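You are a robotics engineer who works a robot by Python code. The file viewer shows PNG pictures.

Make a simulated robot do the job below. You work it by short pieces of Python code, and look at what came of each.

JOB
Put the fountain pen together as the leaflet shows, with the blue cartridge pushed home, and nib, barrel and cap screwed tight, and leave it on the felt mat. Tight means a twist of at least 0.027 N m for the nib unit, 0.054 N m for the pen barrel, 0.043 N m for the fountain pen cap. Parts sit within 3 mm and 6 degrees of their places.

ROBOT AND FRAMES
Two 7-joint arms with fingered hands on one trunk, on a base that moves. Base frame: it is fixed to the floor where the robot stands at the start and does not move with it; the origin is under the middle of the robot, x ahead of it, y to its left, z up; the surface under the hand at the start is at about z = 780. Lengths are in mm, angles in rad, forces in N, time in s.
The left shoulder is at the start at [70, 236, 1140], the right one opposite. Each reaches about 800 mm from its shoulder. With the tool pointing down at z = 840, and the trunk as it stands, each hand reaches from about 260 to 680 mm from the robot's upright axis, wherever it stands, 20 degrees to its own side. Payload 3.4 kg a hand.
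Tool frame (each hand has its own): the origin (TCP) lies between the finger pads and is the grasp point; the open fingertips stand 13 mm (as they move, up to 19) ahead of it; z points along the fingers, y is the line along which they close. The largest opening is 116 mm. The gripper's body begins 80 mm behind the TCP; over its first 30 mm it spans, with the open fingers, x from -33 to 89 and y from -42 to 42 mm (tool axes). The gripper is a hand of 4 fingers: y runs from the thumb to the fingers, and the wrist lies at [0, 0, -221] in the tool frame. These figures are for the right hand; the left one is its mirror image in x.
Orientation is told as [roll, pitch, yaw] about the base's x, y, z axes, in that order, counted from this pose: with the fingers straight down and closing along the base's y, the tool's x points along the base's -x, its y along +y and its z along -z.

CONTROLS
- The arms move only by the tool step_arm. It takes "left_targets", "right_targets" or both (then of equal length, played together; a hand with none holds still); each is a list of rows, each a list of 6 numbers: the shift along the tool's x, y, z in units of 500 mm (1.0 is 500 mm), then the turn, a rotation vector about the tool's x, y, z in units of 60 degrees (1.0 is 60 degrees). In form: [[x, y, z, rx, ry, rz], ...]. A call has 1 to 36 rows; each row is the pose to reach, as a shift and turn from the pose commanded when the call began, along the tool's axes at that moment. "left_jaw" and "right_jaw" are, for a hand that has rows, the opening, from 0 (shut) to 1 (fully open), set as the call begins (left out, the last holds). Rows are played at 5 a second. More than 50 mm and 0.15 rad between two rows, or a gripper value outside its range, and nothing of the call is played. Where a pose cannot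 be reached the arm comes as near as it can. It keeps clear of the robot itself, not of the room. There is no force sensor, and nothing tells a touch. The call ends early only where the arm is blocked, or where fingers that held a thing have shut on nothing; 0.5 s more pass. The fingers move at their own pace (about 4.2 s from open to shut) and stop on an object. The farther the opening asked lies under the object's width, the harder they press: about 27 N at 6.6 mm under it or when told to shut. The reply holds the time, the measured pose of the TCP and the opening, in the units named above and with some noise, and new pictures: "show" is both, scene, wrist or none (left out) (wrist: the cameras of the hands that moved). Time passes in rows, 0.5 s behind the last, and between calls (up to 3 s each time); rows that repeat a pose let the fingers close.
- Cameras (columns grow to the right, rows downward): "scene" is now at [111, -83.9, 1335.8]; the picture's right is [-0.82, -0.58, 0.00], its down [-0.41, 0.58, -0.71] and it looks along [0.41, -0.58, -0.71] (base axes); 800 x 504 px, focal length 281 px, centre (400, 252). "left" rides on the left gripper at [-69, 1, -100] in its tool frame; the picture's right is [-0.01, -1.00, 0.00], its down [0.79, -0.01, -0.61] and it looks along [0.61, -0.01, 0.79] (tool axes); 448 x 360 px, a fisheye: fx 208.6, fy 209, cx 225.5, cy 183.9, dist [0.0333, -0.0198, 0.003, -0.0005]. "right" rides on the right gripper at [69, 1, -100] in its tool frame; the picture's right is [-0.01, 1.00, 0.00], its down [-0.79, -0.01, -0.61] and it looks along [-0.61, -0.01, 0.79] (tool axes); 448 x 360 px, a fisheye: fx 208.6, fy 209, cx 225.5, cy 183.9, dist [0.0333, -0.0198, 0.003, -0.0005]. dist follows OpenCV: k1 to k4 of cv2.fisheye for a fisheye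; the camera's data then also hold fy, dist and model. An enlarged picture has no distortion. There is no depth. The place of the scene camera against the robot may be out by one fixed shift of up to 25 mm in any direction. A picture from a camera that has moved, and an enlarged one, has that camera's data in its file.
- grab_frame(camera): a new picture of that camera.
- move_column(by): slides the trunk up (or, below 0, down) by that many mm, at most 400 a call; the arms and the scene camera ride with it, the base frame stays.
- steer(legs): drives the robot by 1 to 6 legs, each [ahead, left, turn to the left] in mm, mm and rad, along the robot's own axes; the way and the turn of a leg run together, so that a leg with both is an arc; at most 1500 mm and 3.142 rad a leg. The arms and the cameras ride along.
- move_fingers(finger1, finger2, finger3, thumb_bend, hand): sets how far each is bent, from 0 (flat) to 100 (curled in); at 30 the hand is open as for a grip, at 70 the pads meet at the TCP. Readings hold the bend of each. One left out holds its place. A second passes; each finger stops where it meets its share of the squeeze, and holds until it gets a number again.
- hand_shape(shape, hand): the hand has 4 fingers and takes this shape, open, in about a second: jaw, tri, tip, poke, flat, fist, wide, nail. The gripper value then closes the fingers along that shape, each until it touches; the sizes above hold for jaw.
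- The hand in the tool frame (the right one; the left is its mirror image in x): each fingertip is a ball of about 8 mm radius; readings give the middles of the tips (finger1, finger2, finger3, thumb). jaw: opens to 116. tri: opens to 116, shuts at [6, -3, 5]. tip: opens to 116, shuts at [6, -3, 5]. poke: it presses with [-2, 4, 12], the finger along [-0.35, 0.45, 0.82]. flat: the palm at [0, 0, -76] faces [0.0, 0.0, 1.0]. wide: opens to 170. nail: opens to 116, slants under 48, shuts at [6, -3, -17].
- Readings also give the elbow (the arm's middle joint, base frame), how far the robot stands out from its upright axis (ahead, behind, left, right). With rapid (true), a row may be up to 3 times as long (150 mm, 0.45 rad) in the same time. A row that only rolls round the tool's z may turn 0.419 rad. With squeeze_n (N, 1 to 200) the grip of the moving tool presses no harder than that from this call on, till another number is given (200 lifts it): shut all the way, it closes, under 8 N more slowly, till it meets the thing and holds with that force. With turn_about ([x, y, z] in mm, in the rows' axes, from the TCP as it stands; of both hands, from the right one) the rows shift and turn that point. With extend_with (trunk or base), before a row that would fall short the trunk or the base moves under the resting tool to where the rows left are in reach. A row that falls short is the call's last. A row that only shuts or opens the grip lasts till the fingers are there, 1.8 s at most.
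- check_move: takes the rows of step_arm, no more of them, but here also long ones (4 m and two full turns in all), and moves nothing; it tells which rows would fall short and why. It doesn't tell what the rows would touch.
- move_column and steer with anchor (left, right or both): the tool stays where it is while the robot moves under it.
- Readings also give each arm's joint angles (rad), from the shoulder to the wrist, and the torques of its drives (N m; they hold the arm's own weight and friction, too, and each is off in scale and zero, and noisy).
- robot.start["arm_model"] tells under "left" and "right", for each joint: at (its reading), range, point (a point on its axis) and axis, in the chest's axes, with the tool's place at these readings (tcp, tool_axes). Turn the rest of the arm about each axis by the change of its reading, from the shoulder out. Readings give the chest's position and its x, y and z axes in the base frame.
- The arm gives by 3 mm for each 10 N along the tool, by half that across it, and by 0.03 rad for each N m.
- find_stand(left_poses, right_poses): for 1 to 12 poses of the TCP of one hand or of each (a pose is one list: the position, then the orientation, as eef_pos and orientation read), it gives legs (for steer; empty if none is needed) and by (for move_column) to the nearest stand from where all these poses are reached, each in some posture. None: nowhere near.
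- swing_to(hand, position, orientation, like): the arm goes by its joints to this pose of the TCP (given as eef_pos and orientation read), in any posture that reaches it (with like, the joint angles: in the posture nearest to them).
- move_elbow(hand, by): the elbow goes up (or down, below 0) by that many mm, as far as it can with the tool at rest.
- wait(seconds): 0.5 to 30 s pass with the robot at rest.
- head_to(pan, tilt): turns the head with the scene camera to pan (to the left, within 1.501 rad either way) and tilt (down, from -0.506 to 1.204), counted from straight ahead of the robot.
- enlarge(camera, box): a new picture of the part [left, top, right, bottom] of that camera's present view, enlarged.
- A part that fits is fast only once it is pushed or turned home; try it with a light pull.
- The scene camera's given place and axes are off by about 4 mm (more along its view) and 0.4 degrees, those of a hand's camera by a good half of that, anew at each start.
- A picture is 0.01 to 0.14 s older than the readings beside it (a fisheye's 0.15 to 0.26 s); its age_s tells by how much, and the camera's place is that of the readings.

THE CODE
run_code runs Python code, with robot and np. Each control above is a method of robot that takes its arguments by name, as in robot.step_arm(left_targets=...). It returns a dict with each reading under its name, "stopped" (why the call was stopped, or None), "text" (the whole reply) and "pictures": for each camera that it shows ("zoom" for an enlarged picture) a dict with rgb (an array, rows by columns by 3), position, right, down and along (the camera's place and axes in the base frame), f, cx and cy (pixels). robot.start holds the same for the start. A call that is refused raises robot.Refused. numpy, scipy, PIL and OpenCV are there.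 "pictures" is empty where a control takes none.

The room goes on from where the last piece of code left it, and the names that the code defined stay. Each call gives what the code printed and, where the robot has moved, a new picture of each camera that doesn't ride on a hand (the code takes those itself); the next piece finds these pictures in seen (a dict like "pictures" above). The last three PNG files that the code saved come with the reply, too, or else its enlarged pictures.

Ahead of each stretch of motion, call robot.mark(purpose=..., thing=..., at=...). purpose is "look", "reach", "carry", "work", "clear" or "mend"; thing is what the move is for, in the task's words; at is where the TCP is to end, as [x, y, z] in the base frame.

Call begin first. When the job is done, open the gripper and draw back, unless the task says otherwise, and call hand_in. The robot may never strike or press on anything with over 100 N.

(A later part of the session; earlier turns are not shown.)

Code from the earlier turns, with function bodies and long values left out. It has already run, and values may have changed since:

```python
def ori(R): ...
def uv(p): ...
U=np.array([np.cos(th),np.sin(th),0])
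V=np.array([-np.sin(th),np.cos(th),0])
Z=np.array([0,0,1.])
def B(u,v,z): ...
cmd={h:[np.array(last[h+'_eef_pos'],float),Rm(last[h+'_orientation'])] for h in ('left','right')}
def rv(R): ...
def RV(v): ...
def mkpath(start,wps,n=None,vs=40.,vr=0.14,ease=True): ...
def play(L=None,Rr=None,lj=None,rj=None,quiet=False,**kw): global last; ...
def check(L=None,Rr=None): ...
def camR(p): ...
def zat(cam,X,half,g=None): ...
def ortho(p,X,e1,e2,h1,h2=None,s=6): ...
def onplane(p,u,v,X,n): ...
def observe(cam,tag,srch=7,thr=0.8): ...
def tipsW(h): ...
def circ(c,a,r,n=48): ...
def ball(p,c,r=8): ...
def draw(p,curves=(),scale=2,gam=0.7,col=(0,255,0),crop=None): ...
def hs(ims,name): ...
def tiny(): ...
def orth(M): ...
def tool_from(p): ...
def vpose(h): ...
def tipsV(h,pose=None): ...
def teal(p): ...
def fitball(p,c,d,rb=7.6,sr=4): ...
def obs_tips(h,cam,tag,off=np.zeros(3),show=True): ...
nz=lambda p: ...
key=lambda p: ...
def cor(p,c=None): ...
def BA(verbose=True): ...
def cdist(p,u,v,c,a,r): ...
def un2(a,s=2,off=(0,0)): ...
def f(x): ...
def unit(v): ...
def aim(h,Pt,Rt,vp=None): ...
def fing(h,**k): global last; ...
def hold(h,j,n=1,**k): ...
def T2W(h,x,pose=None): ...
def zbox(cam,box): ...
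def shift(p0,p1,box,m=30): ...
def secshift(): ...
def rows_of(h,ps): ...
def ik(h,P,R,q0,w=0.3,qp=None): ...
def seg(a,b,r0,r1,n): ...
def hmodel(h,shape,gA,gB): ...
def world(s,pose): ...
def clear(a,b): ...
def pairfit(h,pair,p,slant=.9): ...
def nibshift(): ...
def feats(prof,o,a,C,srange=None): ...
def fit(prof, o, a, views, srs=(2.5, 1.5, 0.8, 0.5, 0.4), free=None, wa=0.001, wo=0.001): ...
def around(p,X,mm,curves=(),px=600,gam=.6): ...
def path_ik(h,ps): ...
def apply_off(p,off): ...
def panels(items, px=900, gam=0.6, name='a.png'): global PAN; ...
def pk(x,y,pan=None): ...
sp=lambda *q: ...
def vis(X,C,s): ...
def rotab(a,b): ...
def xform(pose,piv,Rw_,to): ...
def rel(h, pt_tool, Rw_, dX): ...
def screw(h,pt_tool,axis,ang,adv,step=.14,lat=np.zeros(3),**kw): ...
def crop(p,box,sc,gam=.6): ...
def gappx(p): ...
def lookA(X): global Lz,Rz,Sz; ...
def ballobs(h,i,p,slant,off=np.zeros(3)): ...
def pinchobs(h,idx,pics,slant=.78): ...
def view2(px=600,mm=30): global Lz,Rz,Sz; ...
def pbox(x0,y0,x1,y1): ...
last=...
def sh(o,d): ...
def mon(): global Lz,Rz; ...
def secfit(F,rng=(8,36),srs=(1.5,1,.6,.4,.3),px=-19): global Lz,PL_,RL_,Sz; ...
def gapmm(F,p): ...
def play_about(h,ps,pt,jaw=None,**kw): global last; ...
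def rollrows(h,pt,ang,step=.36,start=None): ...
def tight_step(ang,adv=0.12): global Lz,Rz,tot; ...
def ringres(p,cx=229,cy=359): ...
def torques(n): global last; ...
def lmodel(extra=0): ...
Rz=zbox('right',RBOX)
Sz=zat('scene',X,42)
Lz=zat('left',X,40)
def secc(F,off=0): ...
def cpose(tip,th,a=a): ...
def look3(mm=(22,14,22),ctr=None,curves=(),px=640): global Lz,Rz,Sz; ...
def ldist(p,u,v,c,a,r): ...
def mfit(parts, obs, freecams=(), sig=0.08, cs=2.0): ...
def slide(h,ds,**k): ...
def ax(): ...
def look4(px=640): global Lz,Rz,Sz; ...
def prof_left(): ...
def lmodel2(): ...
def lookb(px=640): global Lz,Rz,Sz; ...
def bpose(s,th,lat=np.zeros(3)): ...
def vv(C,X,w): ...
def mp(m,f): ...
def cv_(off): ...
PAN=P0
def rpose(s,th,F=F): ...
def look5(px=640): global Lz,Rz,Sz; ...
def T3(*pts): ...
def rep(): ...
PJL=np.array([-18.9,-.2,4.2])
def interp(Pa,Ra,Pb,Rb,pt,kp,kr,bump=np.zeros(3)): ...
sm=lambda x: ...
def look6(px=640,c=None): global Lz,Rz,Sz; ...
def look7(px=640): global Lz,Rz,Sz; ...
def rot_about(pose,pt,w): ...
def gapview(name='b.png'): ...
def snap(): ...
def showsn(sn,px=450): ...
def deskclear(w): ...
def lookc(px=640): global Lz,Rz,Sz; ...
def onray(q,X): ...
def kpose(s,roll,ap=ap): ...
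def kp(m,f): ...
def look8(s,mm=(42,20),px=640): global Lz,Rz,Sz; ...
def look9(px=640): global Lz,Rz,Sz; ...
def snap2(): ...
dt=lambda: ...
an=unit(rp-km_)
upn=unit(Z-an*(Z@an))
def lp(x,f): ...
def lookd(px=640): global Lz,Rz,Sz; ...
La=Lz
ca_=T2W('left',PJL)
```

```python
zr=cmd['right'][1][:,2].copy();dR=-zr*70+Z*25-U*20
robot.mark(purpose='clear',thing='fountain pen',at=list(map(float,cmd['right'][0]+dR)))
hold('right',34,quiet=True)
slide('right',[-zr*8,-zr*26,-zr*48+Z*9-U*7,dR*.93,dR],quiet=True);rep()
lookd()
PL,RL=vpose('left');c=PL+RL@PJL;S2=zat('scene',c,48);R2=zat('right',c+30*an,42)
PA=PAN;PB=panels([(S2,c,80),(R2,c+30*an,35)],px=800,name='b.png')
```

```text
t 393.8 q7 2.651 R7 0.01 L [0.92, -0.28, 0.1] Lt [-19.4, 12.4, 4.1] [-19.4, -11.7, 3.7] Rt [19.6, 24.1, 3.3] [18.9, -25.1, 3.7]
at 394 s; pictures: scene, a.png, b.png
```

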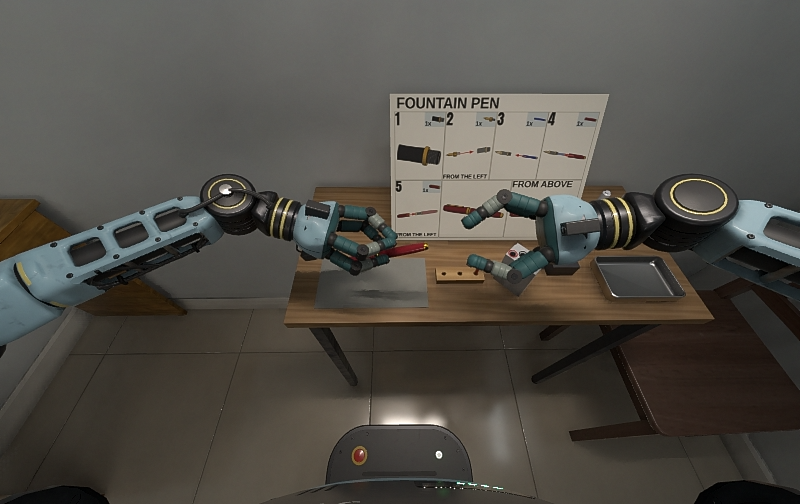

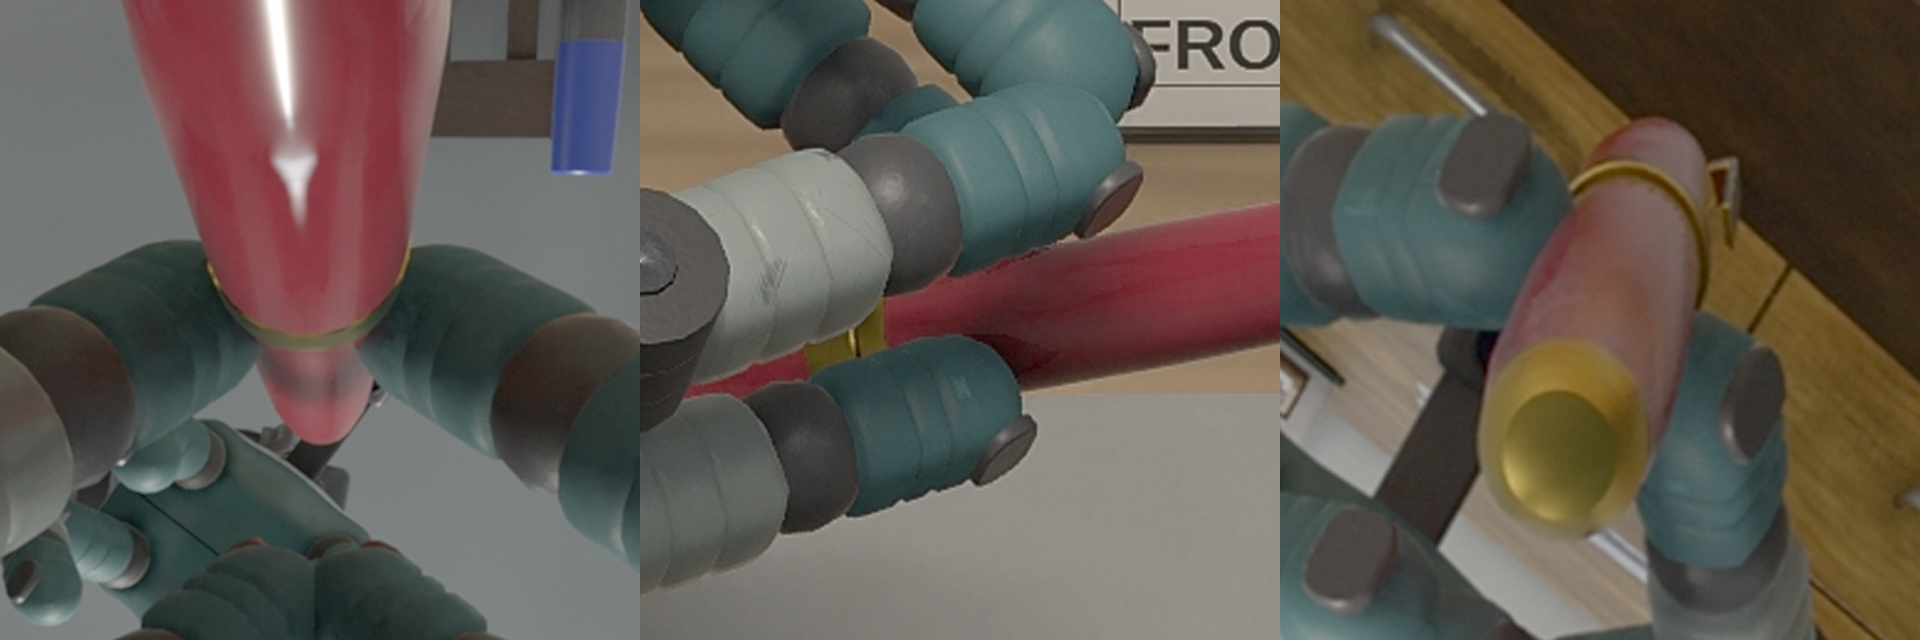

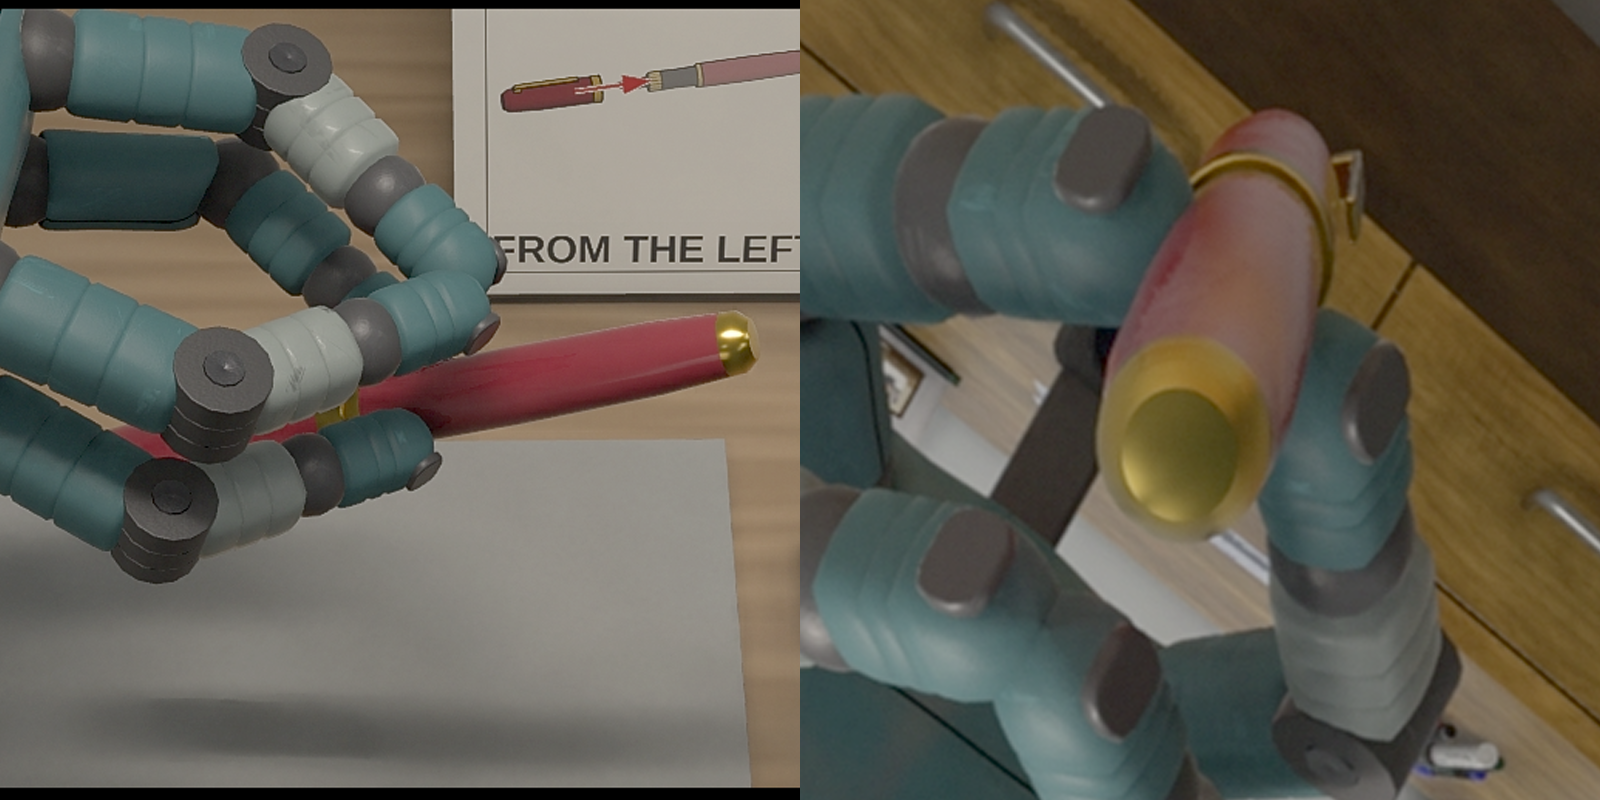

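```python
e_=T3((753,338),(1180,455));b_=T3((345,413),(1250,250));an=unit(e_-b_);print(uv(an),np.linalg.norm(e_-b_))
PD=RL.T@an;PX=RL.T@(b_+an*((c-b_)@an)-PL);print(PD,PX)
PX=PJL+np.array([-.72,.05,.69])*2.7
Rd=rotab(an,-V)@RL;yy=Rd[:,1];Rd=RV(-V*0)@Rd
ang=np.arcsin(yy@Z);Rd=min([RV(V*s*ang)@Rd for s in (1,-1)],key=lambda R:abs(R[2,1]));print(uv(Rd[:,1]),uv(Rd[:,2]))
goal=B(588,-335,791.2)
def lp(x,f): R_=RL@RV(rv(RL.T@Rd)*f);return aim('left',x-R_@PX,R_,vp=(PL,RL))
pl=mkpath(cmd['left'],[lp(goal+B(-5,-5,50),.9),lp(goal+Z*9,1)],vs=19,vr=.08);pl.append(pl[-1])
print([float(deskclear(world(hmodel('left','jaw',14,0),l)).min().round()) for l in pl]);check(pl,None)
robot.mark(purpose='carry',thing='fountain pen',at=list(map(float,lp(goal,1)[0])))
play(pl,None);print(uv(T2W('left',PX)))
def looke(px=640):
    global Sz,Rz,Lz
    c=T2W('left',PJL);Sz=zat('scene',c,42);Lz=zat('left',c,75);Rz=zat('right',c,37)
    cu=[circ(goal-V*s,V,r) for s,r in ((-12,8.6),(66,6.3))]
    panels([(Lz,c,38,cu),(Sz,c,85,cu)]+([(Rz,c,50,cu)] if Rz else []),px=px)
looke()
```

```text
[ 554.154 -433.421  959.26 ] [0.29, 0.29]
[ 559.864 -353.697  925.9  ] [0.88, 0.88]
[-0.066 -0.92   0.385] 86.61171879259429
[ 0.643 -0.025  0.765] [-21.595  -1.274   6.43 ]
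[-1.     0.025  0.   ] [-0.019 -0.765 -0.643]
[110.0, 101.0, 94.0, 76.0, 56.0, 36.0, 20.0, 13.0, 13.0]
every row is in reach
left fingertips at the last pose, as now bent (base frame): [[401.0, -532.0, 803.0], [399.0, -557.0, 833.0], [408.0, -561.0, 833.0], [423.0, -542.0, 803.0]]
left t 396.0 pos [ 589.074 -343.521  819.5  ] err [ 0.787 -0.485 -1.28 ] [0.003 0.002 0.001] gap 8.1 bend [67.0, 71.0, 71.0, 66.0] 
  tips [[-19.4, 12.4, 4.1], [18.6, 5.0, 2.4], [18.4, -5.3, 2.6], [-19.4, -11.7, 3.7]] 
  q [1.038, 0.887, -1.464, 1.768, -1.187, 0.761, 0.463] tau [12.07, 1.92, 6.05, 1.0, 0.73, -0.36, 0.1]
[ 589.477 -335.44   800.311]
at 396 s; pictures: scene, a.png
```

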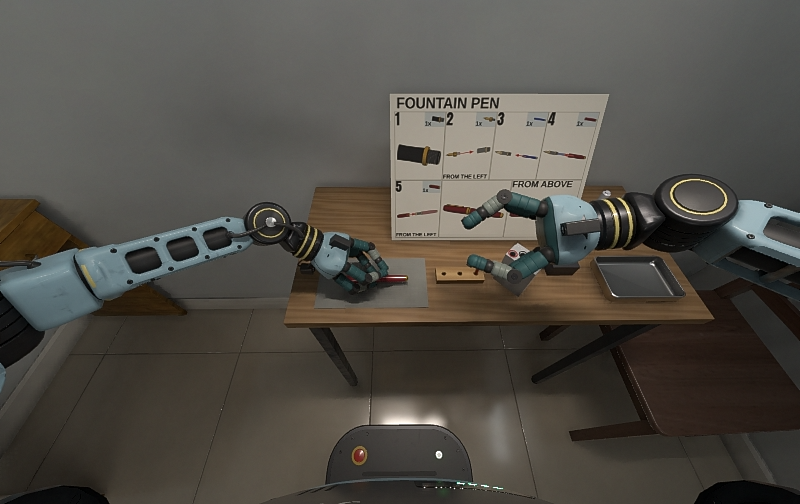

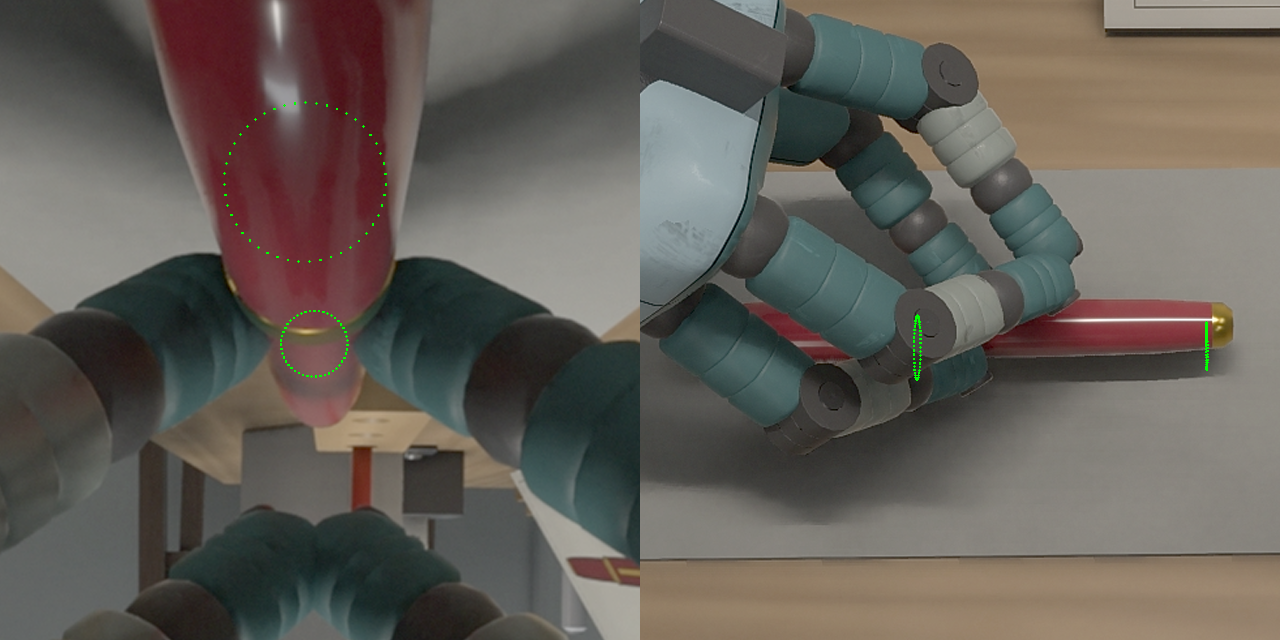

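```python
slide('left',[-Z*x for x in (4,7.5,9.2,9.8,9.8)]);print(uv(T2W('left',PX)));looke()
```

```text
left t 397.5 pos [ 589.492 -343.996  810.1  ] err [ 1.205 -0.959 -0.88 ] [0.001 0.    0.002] gap 8.1 bend [67.0, 71.0, 71.0, 66.0] 
  tips [[-19.4, 12.4, 4.1], [18.6, 5.0, 2.4], [18.4, -5.3, 2.6], [-19.5, -12.2, 3.5]] 
  q [1.023, 0.874, -1.466, 1.747, -1.185, 0.752, 0.44] tau [10.23, 3.14, 5.85, 0.35, 0.66, -0.04, 0.02]
[ 589.005 -335.999  789.197]
at 398 s; pictures: scene, a.png
```

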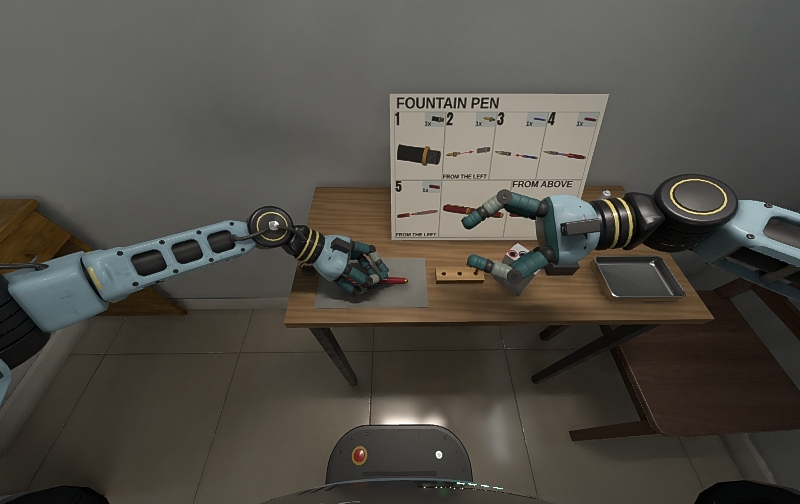

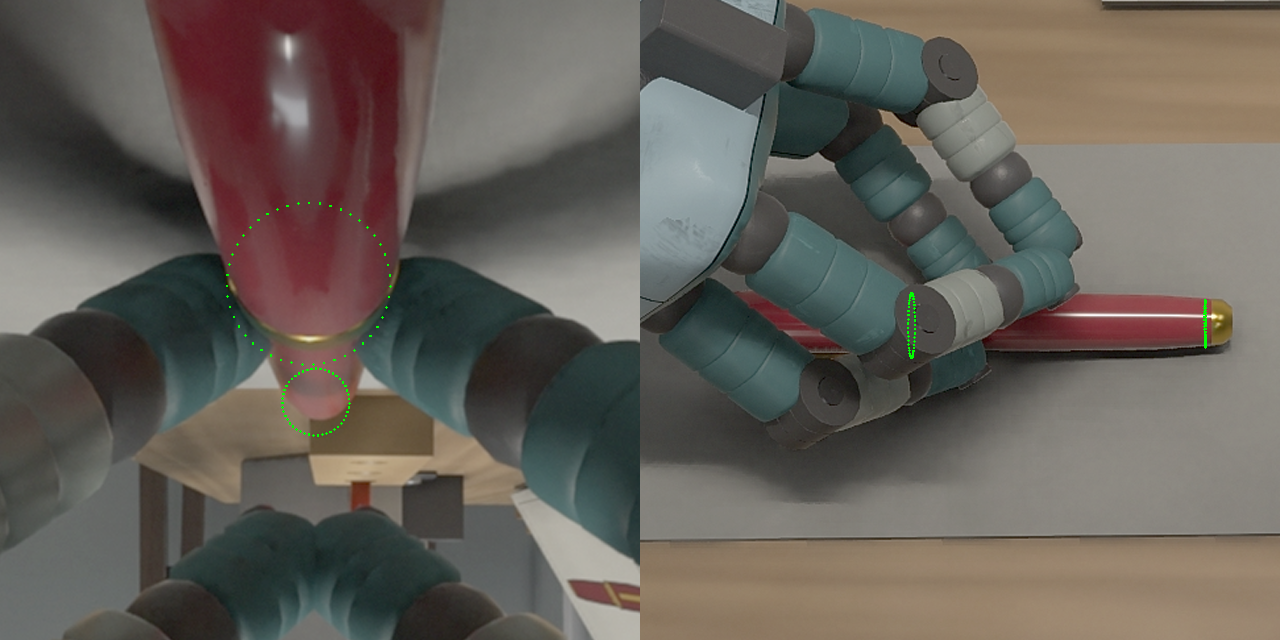

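```python
dL=B(-15,70,115)
robot.mark(purpose='clear',thing='fountain pen',at=list(map(float,cmd['left'][0]+dL)))
hold('left',32,quiet=True)
slide('left',[B(0,0,5),B(0,2,18),B(-2,12,42),B(-6,32,72),B(-11,54,98),B(-14,66,111),dL],lj=50)
c=B(589,-335,791);S2=zat('scene',c,42);S3=zbox('scene',[430,170,563,254])
panels([(S2,c,85),(S2,c+12*V,15)],px=900);crop(S3,(0,0,800,504),2,.8).save('b.png')
```

```text
left t 400.5 pos [ 574.597 -272.557  925.5  ] err [ 1.31   0.479 -0.48 ] [0.002 0.    0.001] gap 50.5 bend [53.0, 53.0, 53.0, 52.0] 
  tips [[-18.6, 33.6, 4.0], [19.1, 32.0, 4.3], [19.0, -33.3, 3.3], [-19.3, -33.3, 4.2]] 
  q [1.182, 1.189, -1.356, 1.981, -1.019, 0.956, 0.485] tau [10.35, 2.88, 6.88, -0.55, 0.89, -0.26, -0.02]
at 401 s; pictures: scene, a.png, b.png
```

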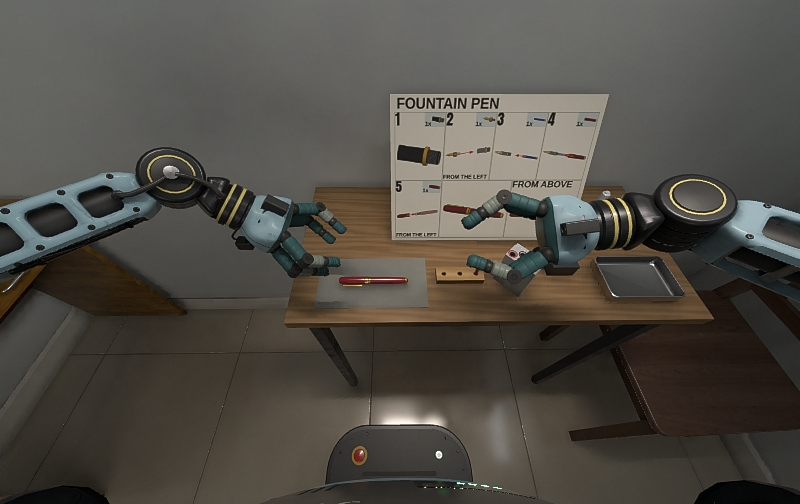

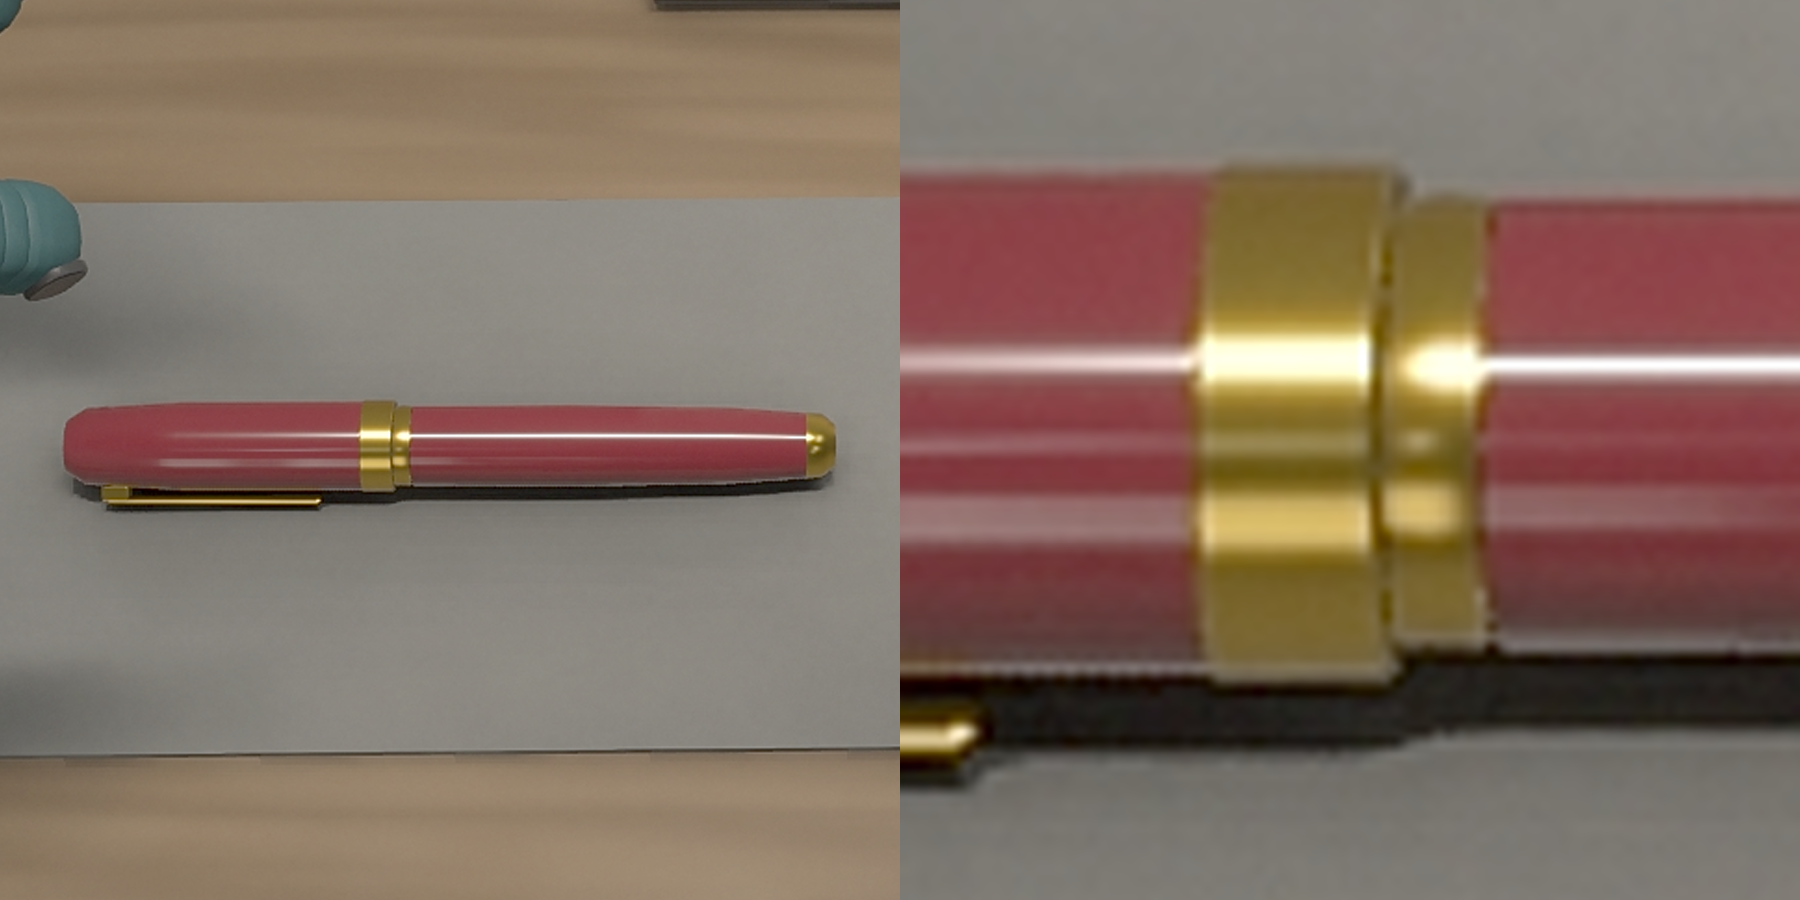

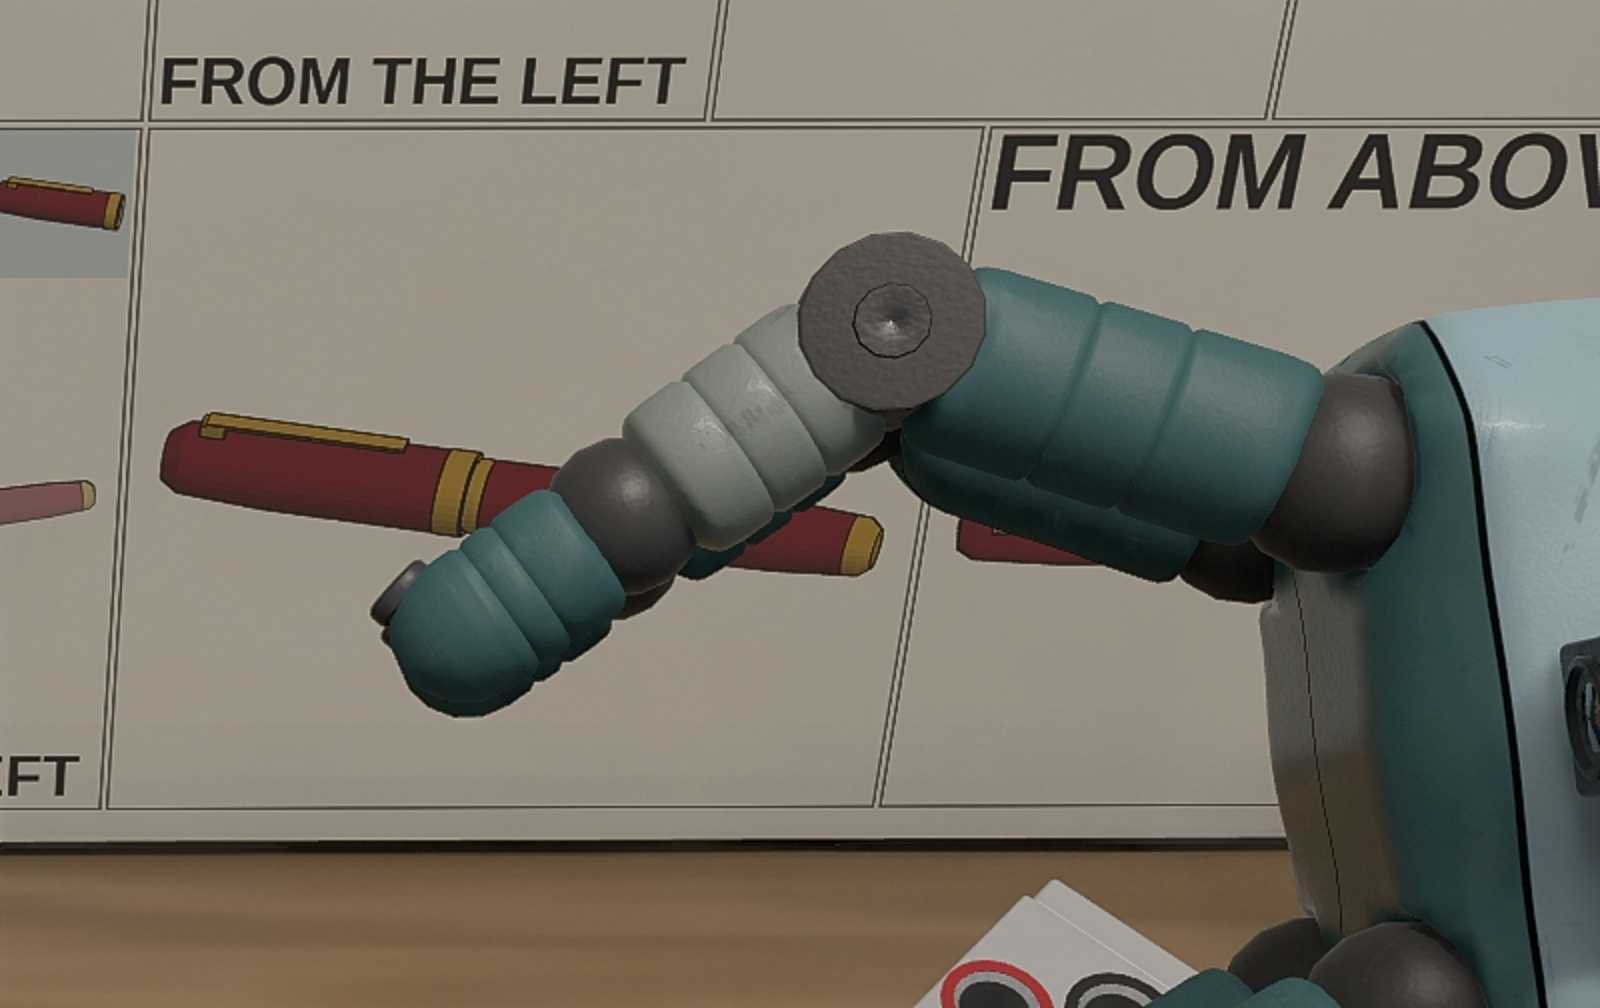

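```python
p=zat('left',B(605,-600,830),55);q=zbox('scene',[420,215,600,328])
hs([crop(p,(0,0,448,448),1.6,.7).rotate(180),crop(q,(0,0,800,504),1.42,.7)],'a.png')
```

```text
at 401 s; pictures: a.png
```

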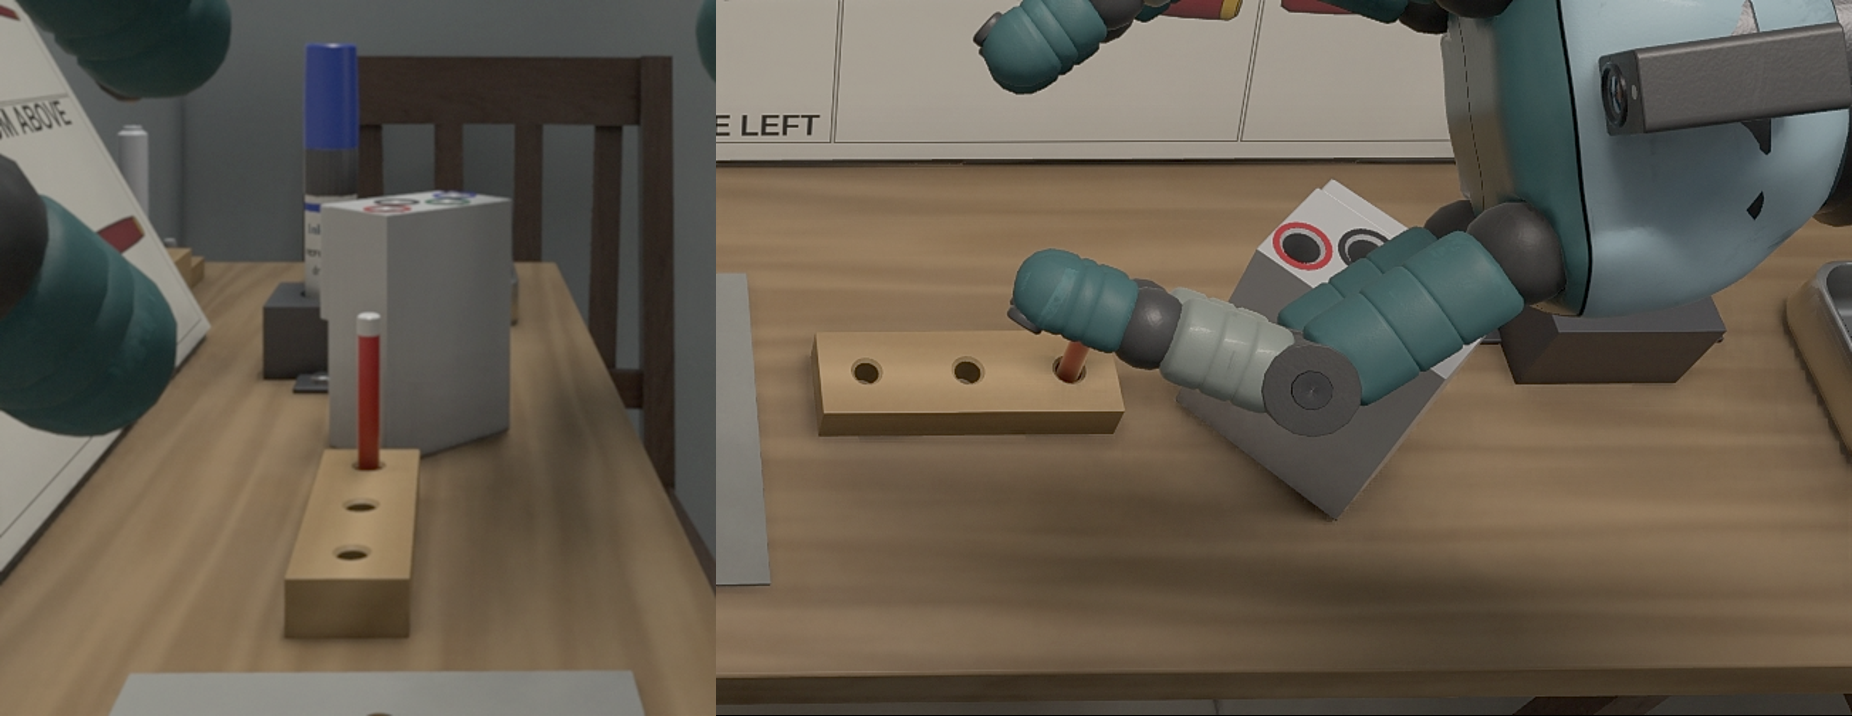

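Request:
hand_in()

```text
Handed in.
```

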